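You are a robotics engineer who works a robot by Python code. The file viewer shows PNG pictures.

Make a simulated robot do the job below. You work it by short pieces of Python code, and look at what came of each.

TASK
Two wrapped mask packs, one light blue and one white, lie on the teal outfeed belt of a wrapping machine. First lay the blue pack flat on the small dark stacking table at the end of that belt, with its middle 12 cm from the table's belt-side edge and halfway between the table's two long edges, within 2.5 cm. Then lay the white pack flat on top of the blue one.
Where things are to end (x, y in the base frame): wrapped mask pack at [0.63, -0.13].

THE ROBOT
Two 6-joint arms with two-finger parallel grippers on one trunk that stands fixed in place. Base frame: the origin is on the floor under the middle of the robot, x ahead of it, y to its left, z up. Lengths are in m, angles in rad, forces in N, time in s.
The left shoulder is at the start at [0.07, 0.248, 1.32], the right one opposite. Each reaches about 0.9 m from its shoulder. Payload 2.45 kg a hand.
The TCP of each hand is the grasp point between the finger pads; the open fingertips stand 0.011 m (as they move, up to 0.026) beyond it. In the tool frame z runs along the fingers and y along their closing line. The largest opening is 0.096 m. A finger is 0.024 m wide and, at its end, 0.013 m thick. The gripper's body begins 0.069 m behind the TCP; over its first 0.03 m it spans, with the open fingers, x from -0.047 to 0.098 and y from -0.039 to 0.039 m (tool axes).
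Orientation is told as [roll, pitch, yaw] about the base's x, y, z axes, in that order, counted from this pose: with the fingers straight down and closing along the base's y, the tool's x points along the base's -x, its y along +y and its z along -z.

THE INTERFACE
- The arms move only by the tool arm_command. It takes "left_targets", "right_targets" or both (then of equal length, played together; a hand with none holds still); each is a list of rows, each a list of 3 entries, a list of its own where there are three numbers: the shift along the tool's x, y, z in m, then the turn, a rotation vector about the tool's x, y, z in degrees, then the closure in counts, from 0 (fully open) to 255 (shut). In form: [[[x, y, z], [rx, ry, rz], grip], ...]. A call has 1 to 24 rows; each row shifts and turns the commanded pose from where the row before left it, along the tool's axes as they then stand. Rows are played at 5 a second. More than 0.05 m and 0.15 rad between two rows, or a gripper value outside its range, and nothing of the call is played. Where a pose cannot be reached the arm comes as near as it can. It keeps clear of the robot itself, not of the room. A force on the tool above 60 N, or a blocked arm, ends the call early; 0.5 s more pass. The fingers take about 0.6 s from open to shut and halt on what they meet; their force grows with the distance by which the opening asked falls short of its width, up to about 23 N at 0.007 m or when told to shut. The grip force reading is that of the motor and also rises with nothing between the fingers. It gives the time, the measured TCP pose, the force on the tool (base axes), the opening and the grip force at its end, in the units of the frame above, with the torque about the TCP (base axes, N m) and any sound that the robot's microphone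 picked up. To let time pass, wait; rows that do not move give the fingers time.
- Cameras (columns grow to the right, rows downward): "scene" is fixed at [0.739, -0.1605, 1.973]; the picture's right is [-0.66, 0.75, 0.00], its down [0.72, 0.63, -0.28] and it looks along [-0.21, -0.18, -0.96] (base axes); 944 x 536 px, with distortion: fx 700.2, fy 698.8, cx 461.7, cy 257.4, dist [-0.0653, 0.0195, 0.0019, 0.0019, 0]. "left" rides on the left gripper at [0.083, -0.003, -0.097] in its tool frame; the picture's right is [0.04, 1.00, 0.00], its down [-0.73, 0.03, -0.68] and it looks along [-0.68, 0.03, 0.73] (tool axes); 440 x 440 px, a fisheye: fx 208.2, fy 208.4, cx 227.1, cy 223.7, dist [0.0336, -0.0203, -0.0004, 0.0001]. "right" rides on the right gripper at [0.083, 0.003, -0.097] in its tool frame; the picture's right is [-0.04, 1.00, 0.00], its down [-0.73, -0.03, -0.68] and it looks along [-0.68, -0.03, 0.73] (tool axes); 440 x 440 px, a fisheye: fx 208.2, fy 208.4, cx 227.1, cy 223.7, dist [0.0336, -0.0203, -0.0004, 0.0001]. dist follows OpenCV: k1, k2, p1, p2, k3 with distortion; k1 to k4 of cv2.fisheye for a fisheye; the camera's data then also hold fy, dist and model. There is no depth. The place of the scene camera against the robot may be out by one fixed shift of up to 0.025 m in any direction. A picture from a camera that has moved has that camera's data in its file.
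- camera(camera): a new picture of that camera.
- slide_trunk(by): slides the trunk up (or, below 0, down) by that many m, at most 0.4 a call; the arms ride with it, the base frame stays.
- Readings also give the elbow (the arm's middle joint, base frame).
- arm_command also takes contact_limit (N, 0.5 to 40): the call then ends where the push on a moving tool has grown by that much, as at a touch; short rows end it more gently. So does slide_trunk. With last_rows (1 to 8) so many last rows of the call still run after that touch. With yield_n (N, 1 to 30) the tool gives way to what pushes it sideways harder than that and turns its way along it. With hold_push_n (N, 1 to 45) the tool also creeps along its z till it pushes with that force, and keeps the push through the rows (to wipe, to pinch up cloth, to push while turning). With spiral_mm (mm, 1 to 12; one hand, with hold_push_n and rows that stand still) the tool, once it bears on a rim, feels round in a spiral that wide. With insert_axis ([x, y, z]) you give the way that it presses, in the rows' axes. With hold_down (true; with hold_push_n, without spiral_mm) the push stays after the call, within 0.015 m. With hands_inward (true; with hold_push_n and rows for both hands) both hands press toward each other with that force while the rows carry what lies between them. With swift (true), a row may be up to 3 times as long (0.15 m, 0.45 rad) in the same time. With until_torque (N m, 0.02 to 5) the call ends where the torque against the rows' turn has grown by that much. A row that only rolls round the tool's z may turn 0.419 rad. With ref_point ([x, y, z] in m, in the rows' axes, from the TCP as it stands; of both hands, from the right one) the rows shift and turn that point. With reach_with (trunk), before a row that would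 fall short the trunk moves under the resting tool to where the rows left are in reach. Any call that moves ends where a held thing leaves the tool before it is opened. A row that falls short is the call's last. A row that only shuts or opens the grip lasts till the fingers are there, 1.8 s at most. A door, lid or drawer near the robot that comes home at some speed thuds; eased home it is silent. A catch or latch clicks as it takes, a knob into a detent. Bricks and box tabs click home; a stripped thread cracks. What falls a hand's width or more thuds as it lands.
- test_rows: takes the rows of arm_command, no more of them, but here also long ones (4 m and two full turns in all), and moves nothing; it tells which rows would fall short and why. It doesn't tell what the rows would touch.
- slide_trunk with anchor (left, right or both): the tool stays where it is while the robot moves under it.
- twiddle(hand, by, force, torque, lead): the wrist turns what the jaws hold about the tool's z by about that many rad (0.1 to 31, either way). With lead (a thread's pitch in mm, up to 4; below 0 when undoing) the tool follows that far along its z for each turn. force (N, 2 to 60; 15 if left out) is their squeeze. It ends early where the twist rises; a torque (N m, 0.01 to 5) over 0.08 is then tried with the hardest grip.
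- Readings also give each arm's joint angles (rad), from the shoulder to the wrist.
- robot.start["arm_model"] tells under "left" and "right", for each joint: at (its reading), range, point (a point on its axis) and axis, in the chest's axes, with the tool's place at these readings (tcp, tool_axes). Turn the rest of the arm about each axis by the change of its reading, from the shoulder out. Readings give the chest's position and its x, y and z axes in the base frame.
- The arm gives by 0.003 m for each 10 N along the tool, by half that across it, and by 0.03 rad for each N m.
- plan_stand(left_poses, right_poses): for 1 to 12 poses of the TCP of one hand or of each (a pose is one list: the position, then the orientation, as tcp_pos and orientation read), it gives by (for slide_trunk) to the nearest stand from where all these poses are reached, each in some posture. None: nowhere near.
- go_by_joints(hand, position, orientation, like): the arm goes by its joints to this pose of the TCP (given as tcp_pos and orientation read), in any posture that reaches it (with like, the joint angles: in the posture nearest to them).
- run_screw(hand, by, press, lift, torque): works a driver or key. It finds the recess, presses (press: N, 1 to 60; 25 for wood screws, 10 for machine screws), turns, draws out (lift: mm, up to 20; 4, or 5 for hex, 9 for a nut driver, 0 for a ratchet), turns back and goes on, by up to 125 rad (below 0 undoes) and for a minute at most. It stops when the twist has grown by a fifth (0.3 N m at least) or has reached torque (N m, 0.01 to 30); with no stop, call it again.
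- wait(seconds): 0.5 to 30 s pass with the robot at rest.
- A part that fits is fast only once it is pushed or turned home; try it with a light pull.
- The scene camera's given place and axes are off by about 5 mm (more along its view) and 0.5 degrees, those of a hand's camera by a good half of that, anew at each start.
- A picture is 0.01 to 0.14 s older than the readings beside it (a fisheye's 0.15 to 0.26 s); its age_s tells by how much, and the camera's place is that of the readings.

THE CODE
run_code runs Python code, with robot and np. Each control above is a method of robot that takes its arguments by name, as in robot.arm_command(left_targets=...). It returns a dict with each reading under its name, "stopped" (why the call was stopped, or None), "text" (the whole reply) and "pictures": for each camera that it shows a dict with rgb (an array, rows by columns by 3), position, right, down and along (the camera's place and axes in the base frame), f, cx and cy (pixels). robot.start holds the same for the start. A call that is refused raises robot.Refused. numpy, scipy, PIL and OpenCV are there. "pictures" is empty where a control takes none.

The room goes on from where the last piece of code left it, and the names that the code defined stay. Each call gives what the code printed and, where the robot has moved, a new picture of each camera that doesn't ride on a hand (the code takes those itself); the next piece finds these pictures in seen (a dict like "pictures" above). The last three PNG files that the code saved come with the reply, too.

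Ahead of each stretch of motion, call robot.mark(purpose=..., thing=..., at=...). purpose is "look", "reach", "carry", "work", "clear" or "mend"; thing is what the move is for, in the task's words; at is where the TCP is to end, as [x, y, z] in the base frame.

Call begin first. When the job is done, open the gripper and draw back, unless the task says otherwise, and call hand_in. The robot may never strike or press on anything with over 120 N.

Request:
begin()

```text
The code runs in /workdir/runs/start0.
time_s: 0.0
left_tcp_pos: [0.6805, 0.2466, 1.0963]
left_orientation: [0.003, -0.001, 0.001]
left_force: [0.5, -0.3, 0.3]
left_wrist_torque: [0.01, -0.05, 0.01]
left_finger_gap: 0.0959
left_grip_force: 0.1
left_joint angles: [2.079, 0.002, 0.0, 1.185, 0.0, -0.89, 0.0]
left_elbow: [0.4163, 0.2504, 1.4773]
right_tcp_pos: [0.4117, -0.4829, 1.1728]
right_orientation: [0.0, 0.001, 0.001]
right_force: [0.0, 0.6, 0.2]
right_wrist_torque: [-0.05, -0.02, 0.01]
right_finger_gap: 0.096
right_grip_force: 0.2
right_joint angles: [2.976, 1.105, 0.0, 2.049, -1.227, -1.211, 0.456]
right_elbow: [0.1292, -0.5829, 1.4823]
trunk travel left (down, up): [-0.804, 0.036]
chest position: [0.0047, -0.0025, 1.3195]
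chest axes: [[1.0, -0.0002, -0.0037], [0.0002, 1.0, 0.0015], [0.0037, -0.0015, 1.0]]
at 0 s; pictures: scene
```

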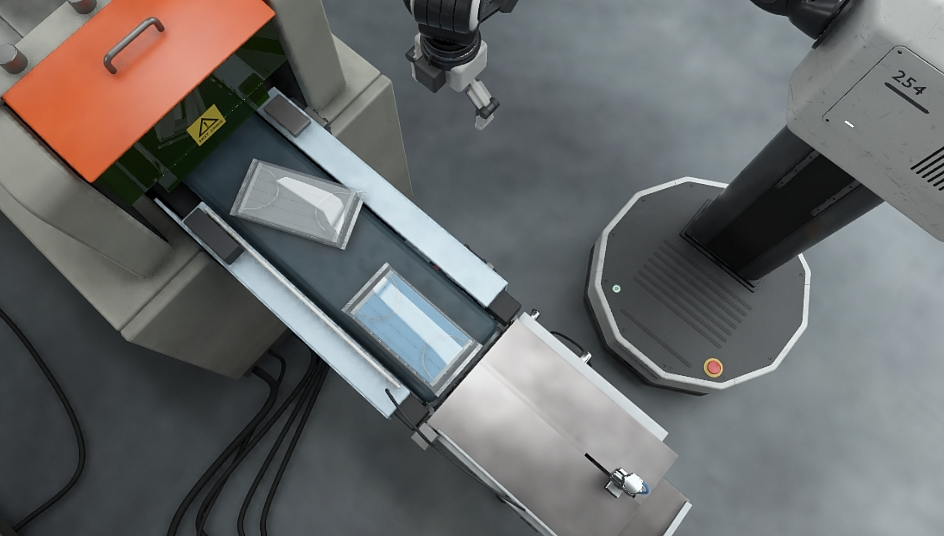

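```python
import numpy as np, cv2
from PIL import Image
print(robot.start.keys())
print(robot.start['arm_model'])
P={}
for c in ['scene','left','right']:
    r=robot.camera(camera=c)
    p=r['pictures'][c]; P[c]=p
    print(c,{k:v for k,v in p.items() if k!='rgb'})
    im=Image.fromarray(p['rgb'])
    im.resize((im.width*2,im.height*2),Image.LANCZOS).save(c+'0.png')
```

```text
dict_keys(['stopped', 'text', 'time_s', 'left_tcp_pos', 'left_orientation', 'left_force', 'left_wrist_torque', 'left_finger_gap', 'left_grip_force', 'left_joint angles', 'left_elbow', 'right_tcp_pos', 'right_orientation', 'right_force', 'right_wrist_torque', 'right_finger_gap', 'right_grip_force', 'right_joint angles', 'right_elbow', 'trunk travel left (down, up)', 'chest position', 'chest axes', 'pictures', 'arm_model'])
{'left': {'at': [2.07851, 0.00122, 0.0, 1.1856, -0.00035, -0.89012, -0.0007], 'range': [[-1.15192, 2.96706], [-0.40143, 2.56563], [0.0, 0.0], [0.03491, 2.51327], [-2.86234, 2.86234], [-2.00713, 2.00713], [-3.00197, 3.00197]], 'point': [[0.0651, 0.1778, 0.0002], [0.0651, 0.2501, 0.0001], [0.1634, 0.2504, 0.0553], [0.4079, 0.2508, 0.1571], [0.5051, 0.2508, 0.1191], [0.6704, 0.2507, -0.013], [0.6708, 0.2506, -0.068]], 'axis': [[0.0, -1.0, 0.0015], [-0.4895, 0.0013, 0.872], [0.0, 0.0, 0.0], [-0.001, 1.0, -0.002], [-0.7813, 0.0005, 0.6241], [0.0008, -1.0, 0.0017], [-0.0067, 0.0017, 1.0]], 'slides': [False, False, False, False, False, False, False], 'tcp': [0.6718, 0.2504, -0.2196], 'tool_axes': [[-1.0, -0.0001, -0.0067], [-0.0001, 1.0, -0.0017], [0.0067, -0.0017, -1.0]]}, 'right': {'at': [2.97648, 1.10497, 0.0, 2.04954, -1.22732, -1.21091, 0.45571], 'range': [[-1.15192, 2.96706], [-0.40143, 2.56563], [0.0, 0.0], [0.03491, 2.51327], [-2.86234, 2.86234], [-2.00713, 2.00713], [-3.00197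, 3.00197]], 'point': [[0.0651, -0.174, 0.0008], [0.0651, -0.2463, 0.0009], [0.0732, -0.347, 0.051], [0.1228, -0.5818, 0.1629], [0.2228, -0.5655, 0.1383], [0.4011, -0.4784, 0.0648], [0.4015, -0.4786, 0.0098]], 'axis': [[0.0, -1.0, 0.0015], [0.987, -0.0002, -0.1606], [0.0, 0.0, 0.0], [0.1435, 0.4504, 0.8812], [0.8428, 0.4111, -0.3474], [0.4401, -0.8979, 0.0051], [0.0068, -0.0023, -1.0]], 'slides': [False, False, False, False, False, False, False], 'tcp': [0.4025, -0.4789, -0.1418], 'tool_axes': [[-1.0, -0.0001, -0.0068], [0.0, 1.0, -0.0023], [0.0068, -0.0023, -1.0]]}}
scene {'position': array([ 0.739 , -0.1605,  1.973 ]), 'right': array([-0.6602,  0.7511,  0.    ]), 'down': array([ 0.7219,  0.6345, -0.2764]), 'along': array([-0.2076, -0.1825, -0.961 ]), 'f': 700.2, 'cx': 461.7, 'cy': 257.4, 'fy': 698.8, 'dist': array([-0.0653,  0.0195,  0.0019,  0.0019,  0.    ]), 'model': 'radial', 'age_s': 0.098}
left {'position': array([0.5971, 0.2454, 1.1921]), 'right': array([-0.0397,  0.9992,  0.0014]), 'down': array([0.7341, 0.0283, 0.6785]), 'along': array([ 0.6779,  0.028 , -0.7346]), 'f': 208.2, 'cx': 227.1, 'cy': 223.7, 'fy': 208.4, 'dist': array([ 0.0336, -0.0203, -0.0004,  0.0001]), 'model': 'fisheye', 'age_s': 0.176}
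right {'position': array([ 0.3296, -0.4798,  1.2696]), 'right': array([3.920e-02, 9.992e-01, 6.000e-04]), 'down': array([ 0.7344, -0.0292,  0.6781]), 'along': array([ 0.6775, -0.0261, -0.735 ]), 'f': 208.2, 'cx': 227.1, 'cy': 223.7, 'fy': 208.4, 'dist': array([ 0.0336, -0.0203, -0.0004,  0.0001]), 'model': 'fisheye', 'age_s': 0.19}
at 0 s; pictures: scene0.png, left0.png, right0.png
```

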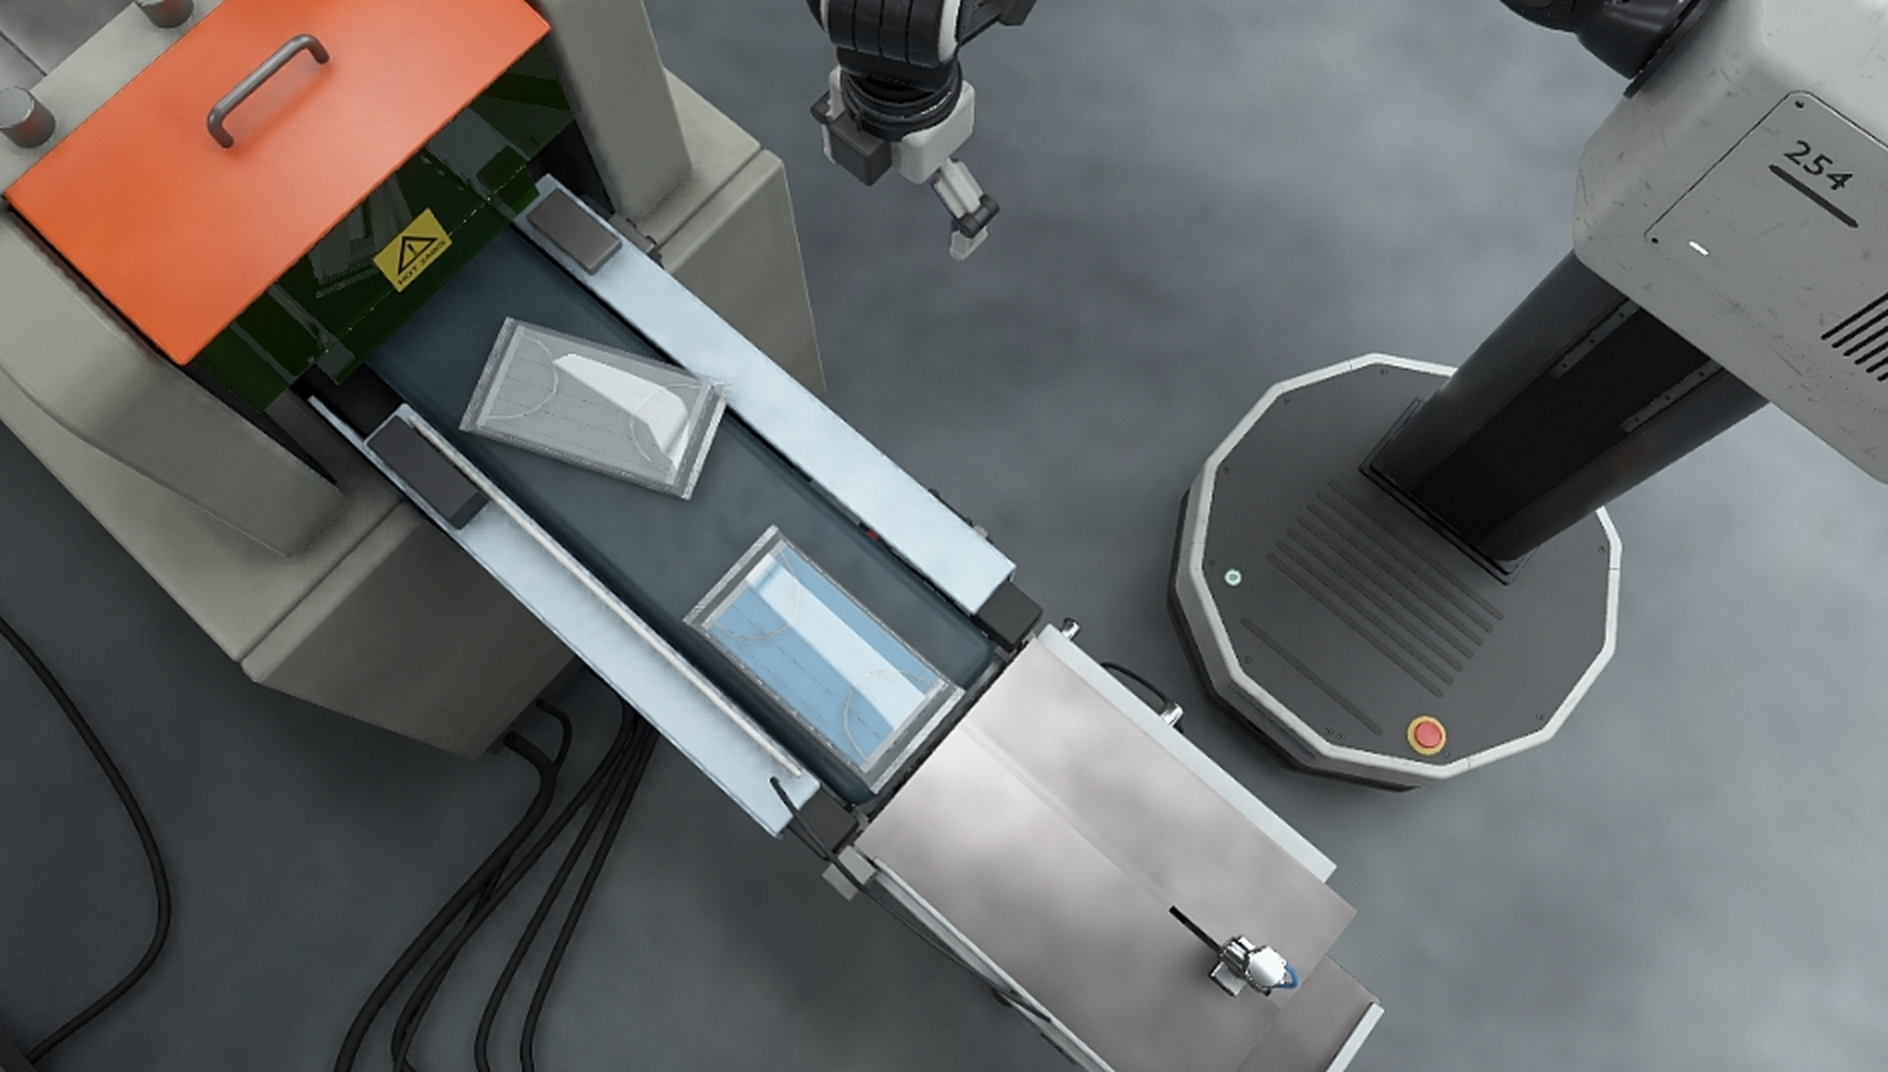

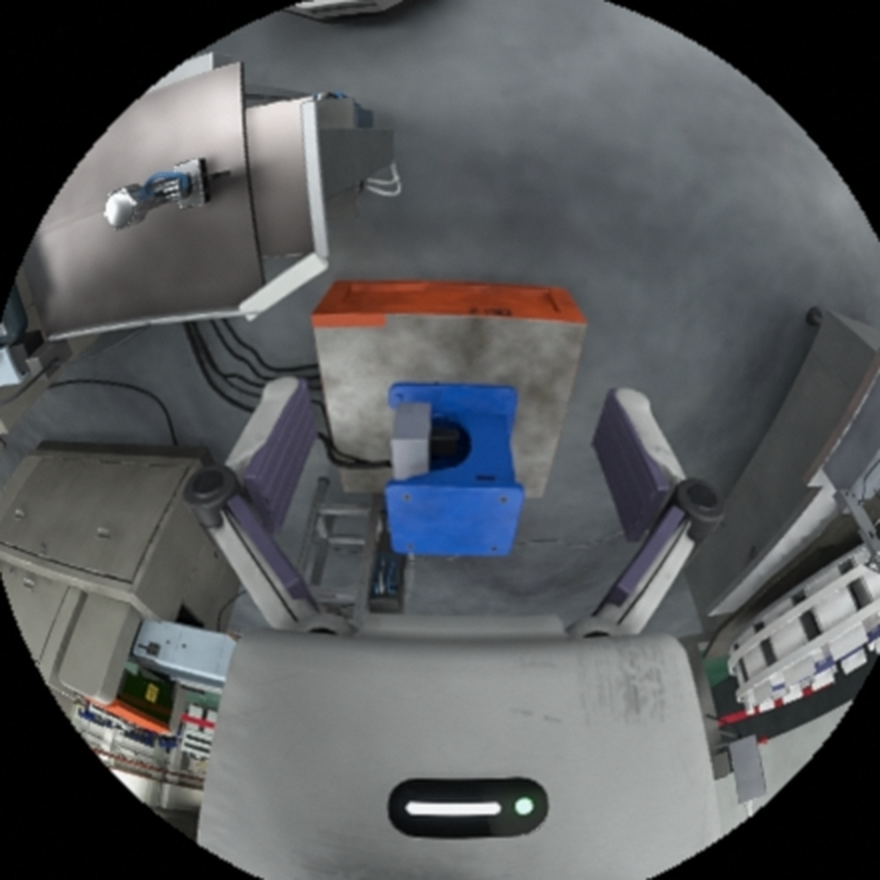

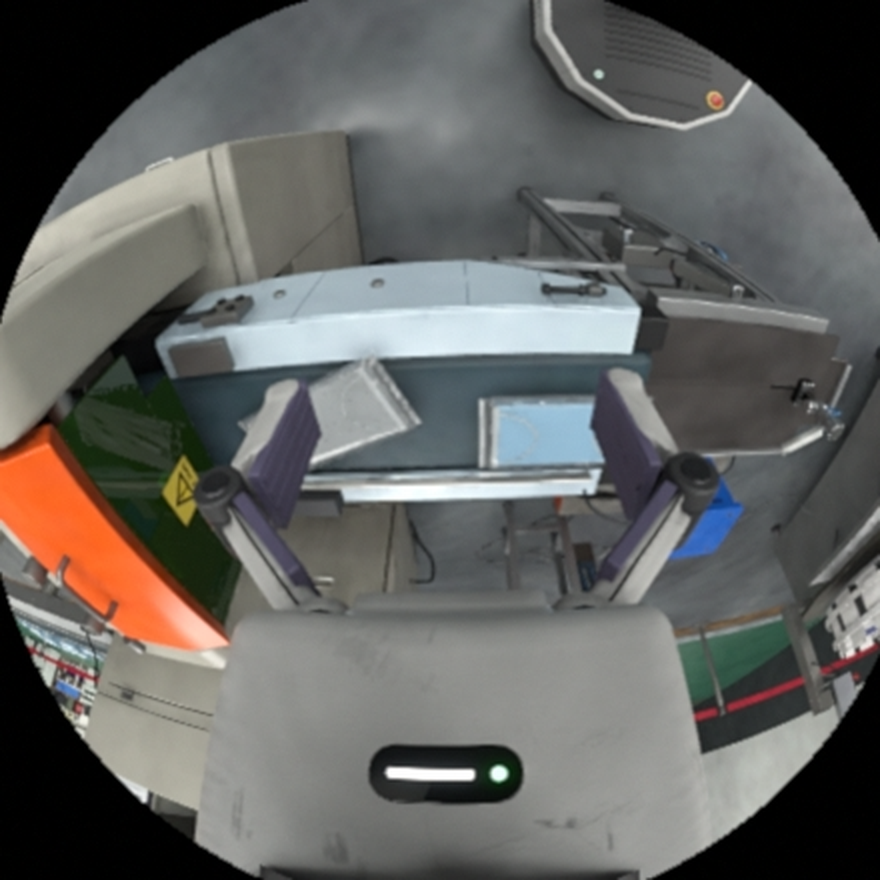

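```python
def K(p): return np.array([[p['f'],0,p['cx']],[0,p['fy'],p['cy']],[0,0,1.]])
def Rm(p): return np.stack([p['right'],p['down'],p['along']],1)
def ray(p,uv):
    uv=np.array(uv,float).reshape(-1,1,2)
    if p['model']=='fisheye':
        x=(uv[:,0,0]-p['cx'])/p['f']; y=(uv[:,0,1]-p['cy'])/p['fy']
        rd=np.hypot(x,y); th=rd.copy(); k=p['dist']
        for _ in range(30):
            f=th*(1+k[0]*th**2+k[1]*th**4+k[2]*th**6+k[3]*th**8)-rd
            th-=f/(1+3*k[0]*th**2+5*k[1]*th**4+7*k[2]*th**6+9*k[3]*th**8)
        d=np.stack([np.sin(th)*x/np.maximum(rd,1e-9),np.sin(th)*y/np.maximum(rd,1e-9),np.cos(th)],1)
    else:
        n=cv2.undistortPoints(uv,K(p),np.array(p['dist']))[:,0]
        d=np.c_[n,np.ones(len(n))]
    d=d@Rm(p).T
    d/=np.linalg.norm(d,axis=1,keepdims=True)
    return d.squeeze()
def proj(p,X):
    X=np.array(X,float).reshape(-1,3)
    c=(X-p['position'])@Rm(p)
    if p['model']=='fisheye':
        r=np.hypot(c[:,0],c[:,1]); th=np.arctan2(r,c[:,2]); k=p['dist']
        rd=th*(1+k[0]*th**2+k[1]*th**4+k[2]*th**6+k[3]*th**8)
        return np.stack([p['cx']+p['f']*rd*c[:,0]/r,p['cy']+p['fy']*rd*c[:,1]/r],1).squeeze()
    return cv2.projectPoints(c,np.zeros(3),np.zeros(3),K(p),np.array(p['dist']))[0].squeeze()
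def onz(p,uv,z):
    d=ray(p,uv).reshape(-1,3); t=(z-p['position'][2])/d[:,2]
    return (p['position']+d*t[:,None]).squeeze()
def tri(obs):
    A=np.zeros((3,3));b=np.zeros(3)
    for p,uv in obs:
        d=ray(p,uv);M=np.eye(3)-np.outer(d,d);A+=M;b+=M@p['position']
    X=np.linalg.solve(A,b)
    return X,[np.linalg.norm(np.cross(X-p['position'],ray(p,uv))) for p,uv in obs]
from PIL import ImageDraw
def crop(p,box,s,name,grid=10,gamma=1.0):
    a=p['rgb']
    if gamma!=1: a=(255*(a/255.)**gamma).astype(np.uint8)
    im=Image.fromarray(a).crop(box).resize(((box[2]-box[0])*s,(box[3]-box[1])*s),Image.BICUBIC)
    d=ImageDraw.Draw(im)
    for u in range((box[0]//grid+1)*grid,box[2],grid):
        x=(u-box[0]+.5)*s; d.line([x,0,x,7],fill='yellow'); d.text((x-8,8),str(u),fill='yellow')
    for v in range((box[1]//grid+1)*grid,box[3],grid):
        y=(v-box[1]+.5)*s; d.line([0,y,7,y],fill='yellow'); d.text((9,y-5),str(v),fill='yellow')
    im.save(name)
crop(P['scene'],(210,130,400,280),7,'a.png')
crop(P['scene'],(320,240,560,460),5,'b.png')
crop(P['right'],(100,130,430,270),5,'c.png')
```

```text
at 0 s; pictures: a.png, b.png, c.png
```

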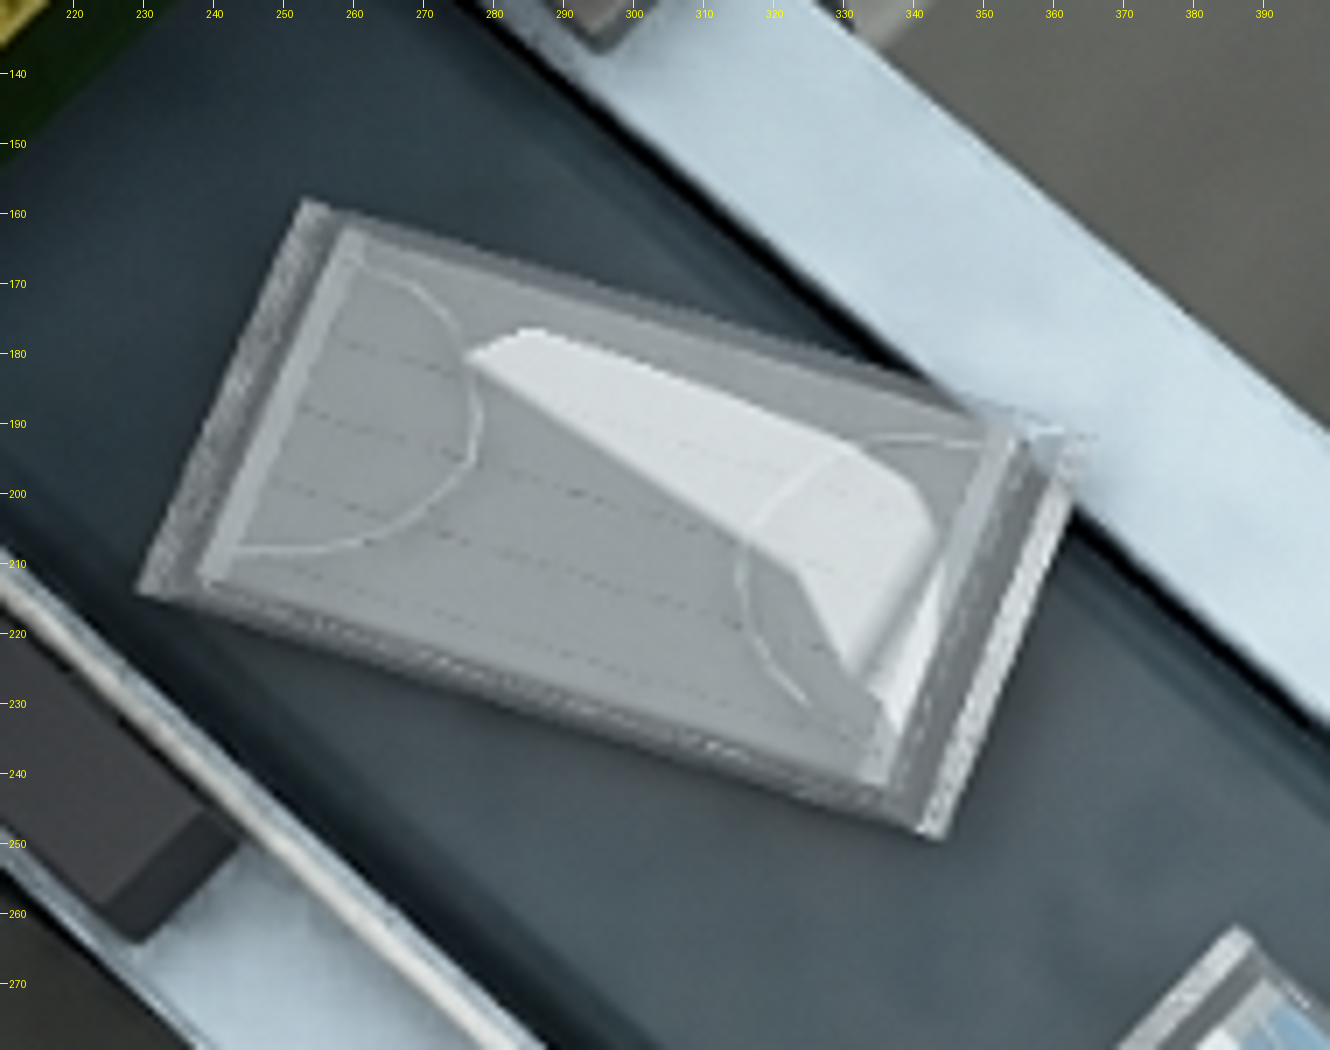

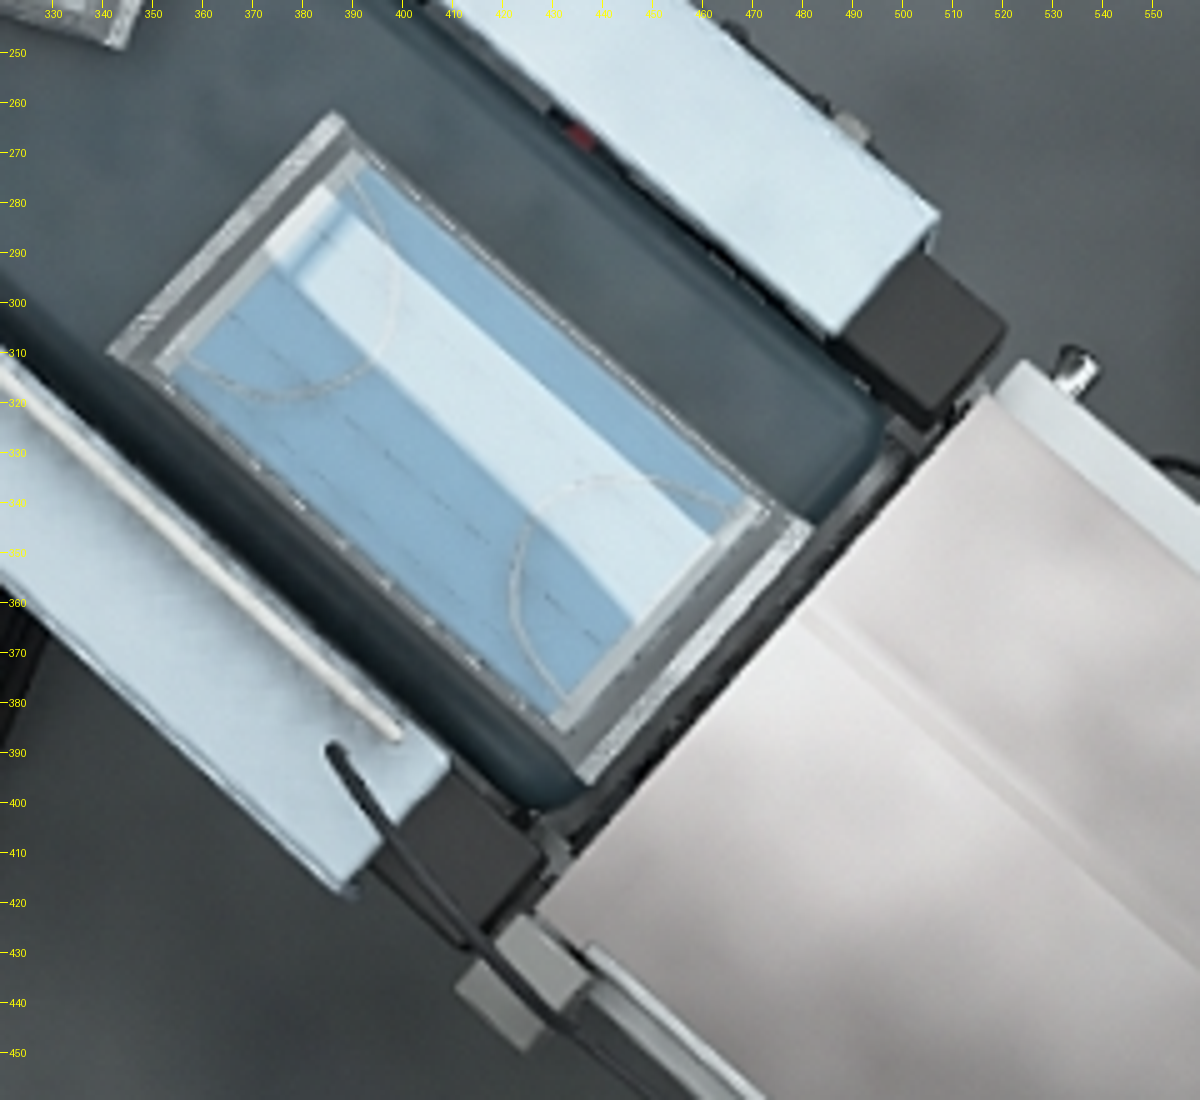

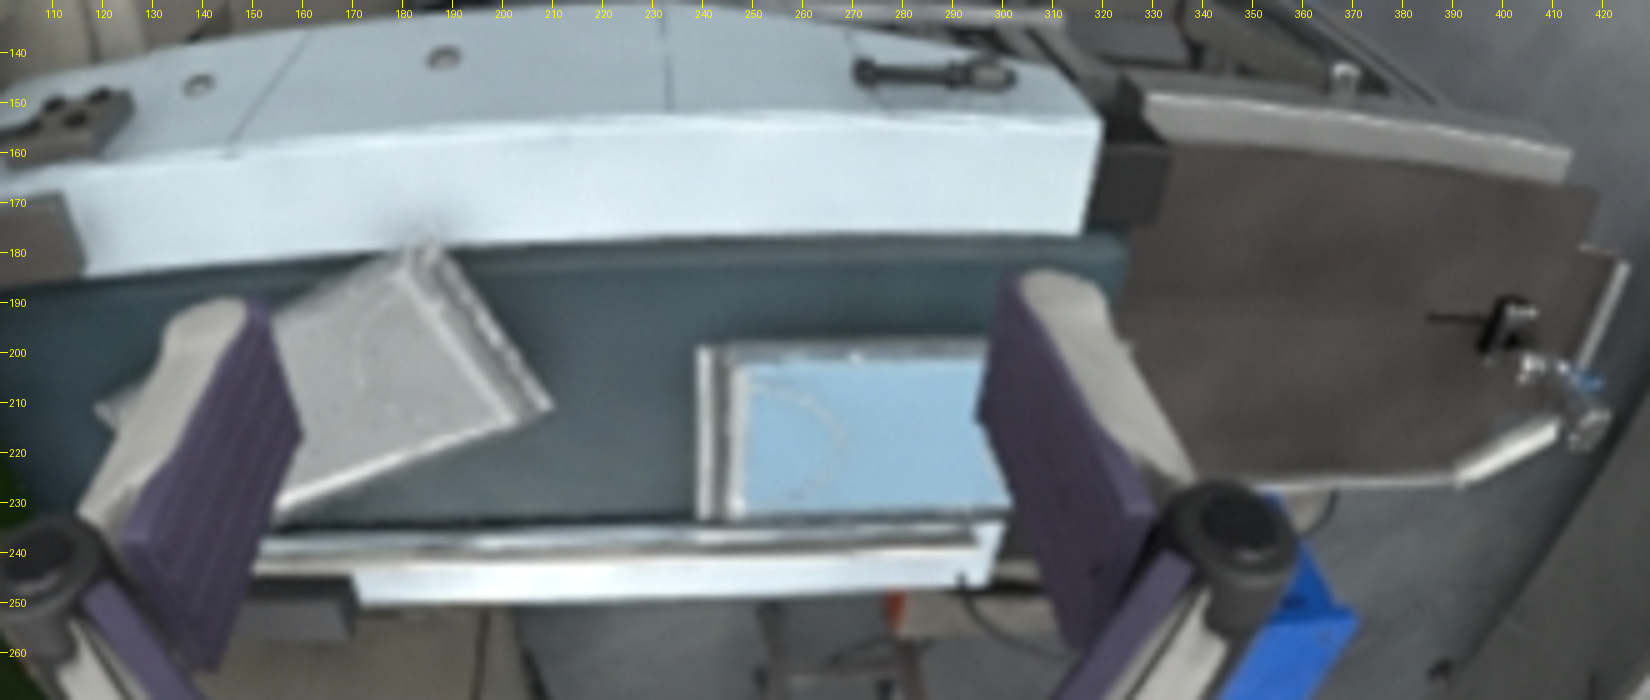

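```python
S=P['scene'];Rr=P['right'];L=P['left']
pairs={'white far +y':((343.5,249.5),(210.5,211)),
'white near +y':((366,191.5),(186,176)),
'white near -y':((252.8,157.8),(118,210.5)),
'blue near -y':((386.3,261.7),(239,198.5)),
'blue far -y':((340.8,309.7),(239,233.5)),
'rail near outer':((507.5,282.5),(320,153.5)),
'rail near inner':((486,306.7),(315.7,176.3)),
'rail far outer':((387,418),(297.5,246.5)),
'rail far inner':((409.5,391.5),(300.5,233.8)),
'slot end':((585.5,454),(384.5,193)),
'lip near0':((524,311.5),(328,148)),
'lip near1':((668,433),(413.5,159.5)),
'table corner near':((678.5,456),(419.5,167)),
}
for k,(a,b) in pairs.items():
    X,e=tri([(S,a),(Rr,b)]);print(k,X.round(4),np.round(e,4))
crop(P['scene'],(400,300,720,536),5,'a.png')
crop(P['left'],(0,10,220,200),6,'b.png')
crop(P['scene'],(390,0,530,140),7,'c.png')
```

```text
white far +y [ 0.6239 -0.522   0.9027] [0.0072 0.0072]
white near +y [ 0.5283 -0.5622  0.9073] [0.0074 0.0074]
white near -y [ 0.6069 -0.7462  0.909 ] [0.0072 0.0072]
blue near -y [ 0.594  -0.4573  0.8988] [0.0073 0.0073]
blue far -y [ 0.6984 -0.4571  0.9027] [0.0077 0.0077]
rail near outer [ 0.4908 -0.2887  0.8844] [0.0058 0.0058]
rail near inner [ 0.5442 -0.2889  0.8881] [0.0062 0.0062]
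rail far outer [ 0.7731 -0.2892  0.8902] [0.006 0.006]
rail far inner [ 0.7214 -0.2908  0.8895] [0.0064 0.0064]
slot end [ 0.6127 -0.0233  0.8453] [0.0062 0.0062]
lip near0 [ 0.4985 -0.2427  0.8284] [0.0066 0.0066]
lip near1 [0.4981 0.0594 0.8319] [0.004 0.004]
table corner near [0.5162 0.0924 0.8394] [0.003 0.003]
at 0 s; pictures: a.png, b.png, c.png
```

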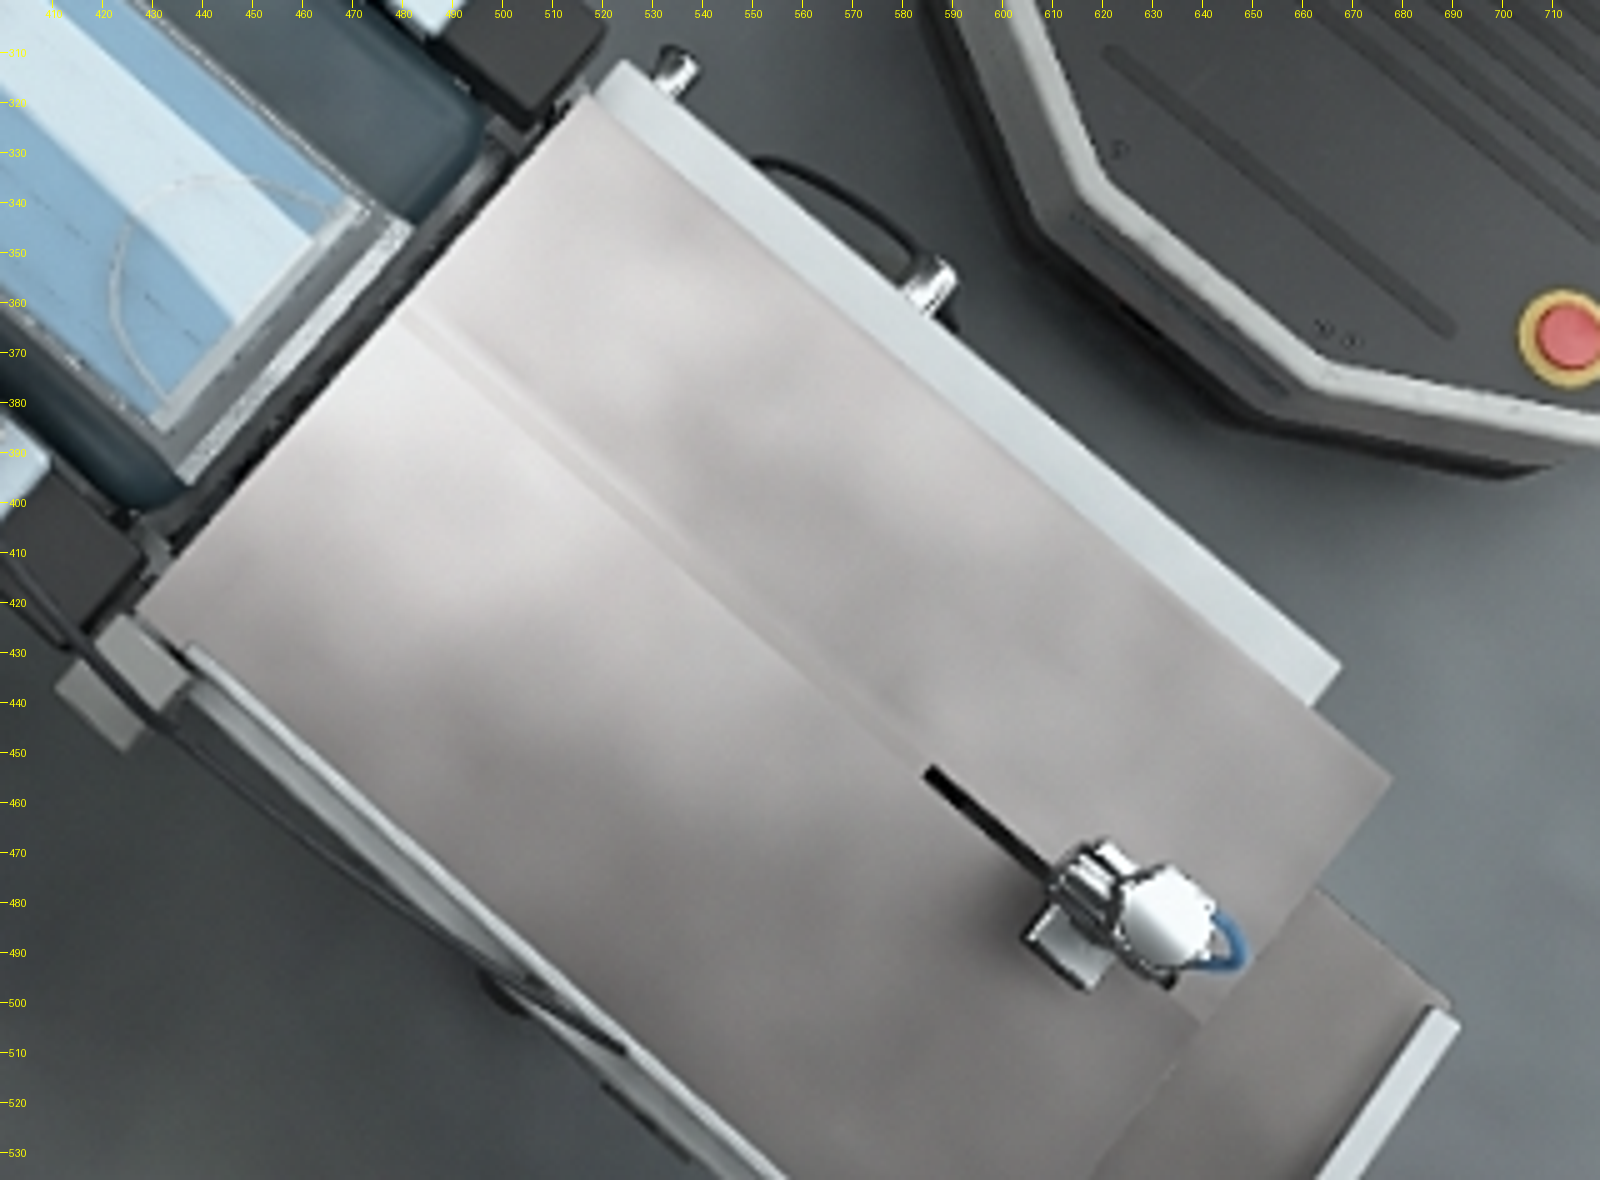

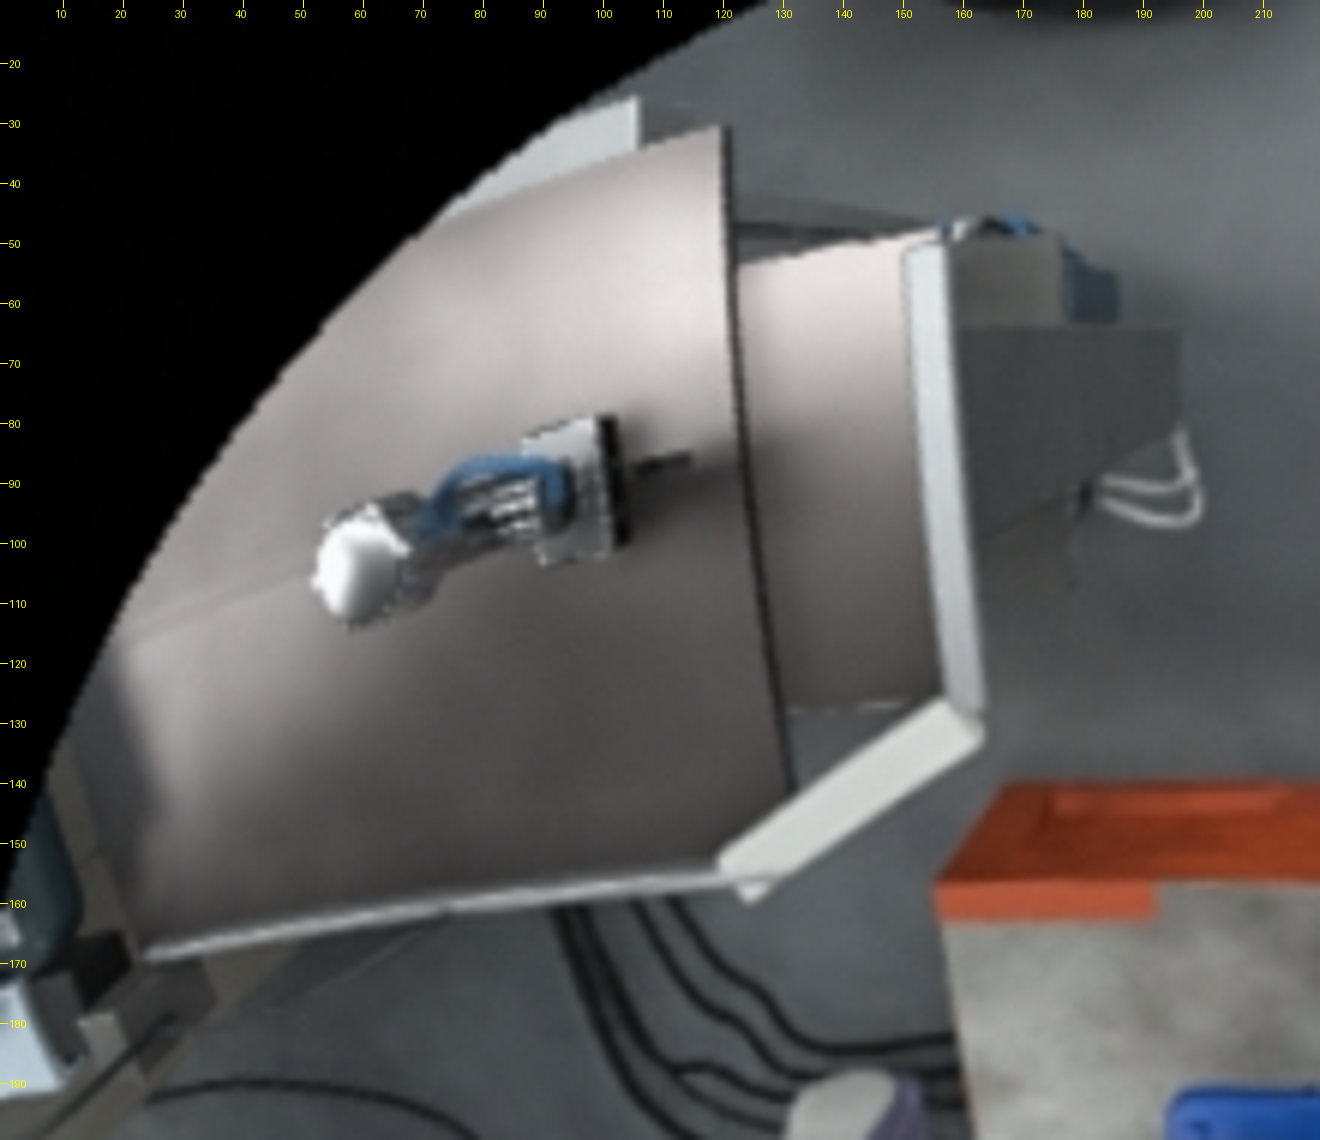

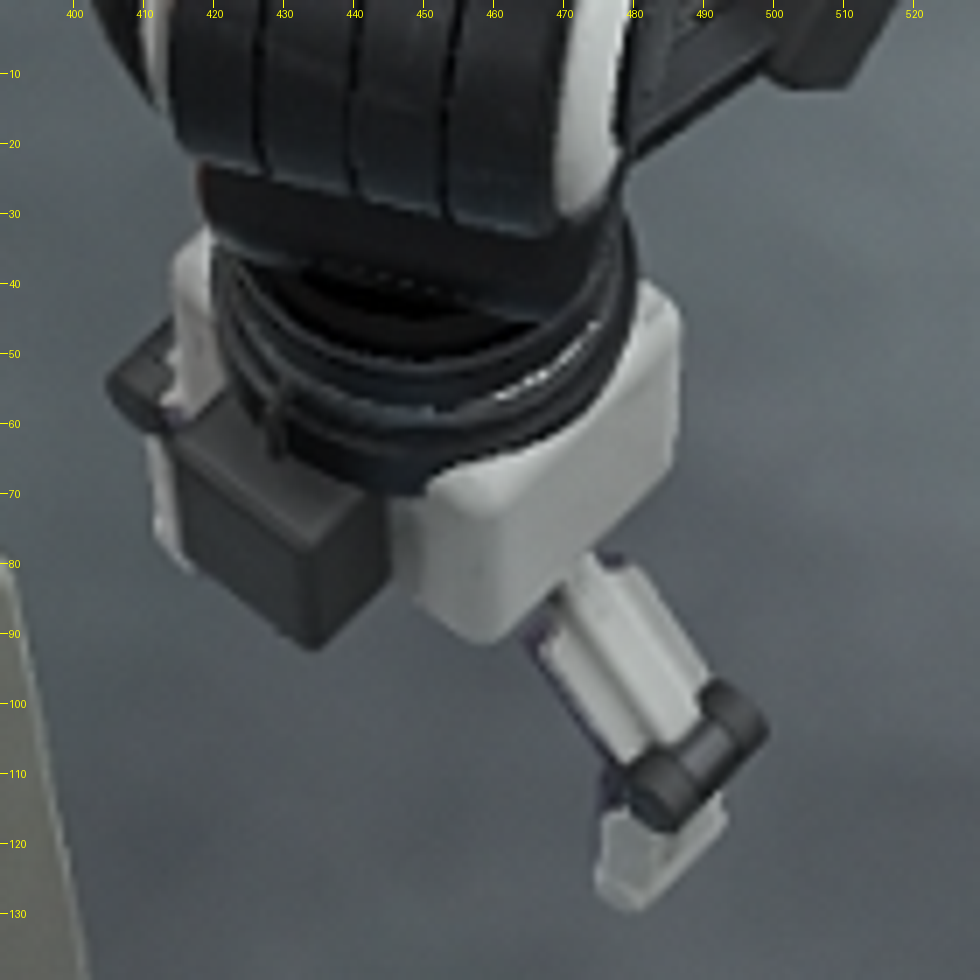

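```python
crop(P['right'],(250,0,400,90),8,'a.png')
crop(P['right'],(300,130,440,260),9,'b.png',gamma=0.7)
crop(P['scene'],(570,230,820,410),5,'c.png')
tcp=np.array(robot.start['right_tcp_pos'])
for dx in(-.012,.012):
  for dy in (.048,.061,-.048,-.061):
    print(dx,dy,proj(S,tcp+[dx,dy,-.011]).round(1),proj(Rr,tcp+[dx,dy,-.011]).round(1))
```

```text
-0.012 0.048 [475.6 106.8] [302.1 187.5]
-0.012 0.061 [483.3 112.7] [320.6 187.7]
-0.012 -0.048 [420.7  64. ] [152.1 192.5]
-0.012 -0.061 [413.5  58.4] [134.3 193.8]
0.012 0.048 [463.4 119.3] [295.9 216.2]
0.012 0.061 [471.  125.4] [312.8 215.8]
0.012 -0.048 [408.4  76. ] [160.8 220.2]
0.012 -0.061 [401.1  70.3] [144.3 220.8]
at 0 s; pictures: a.png, b.png, c.png
```

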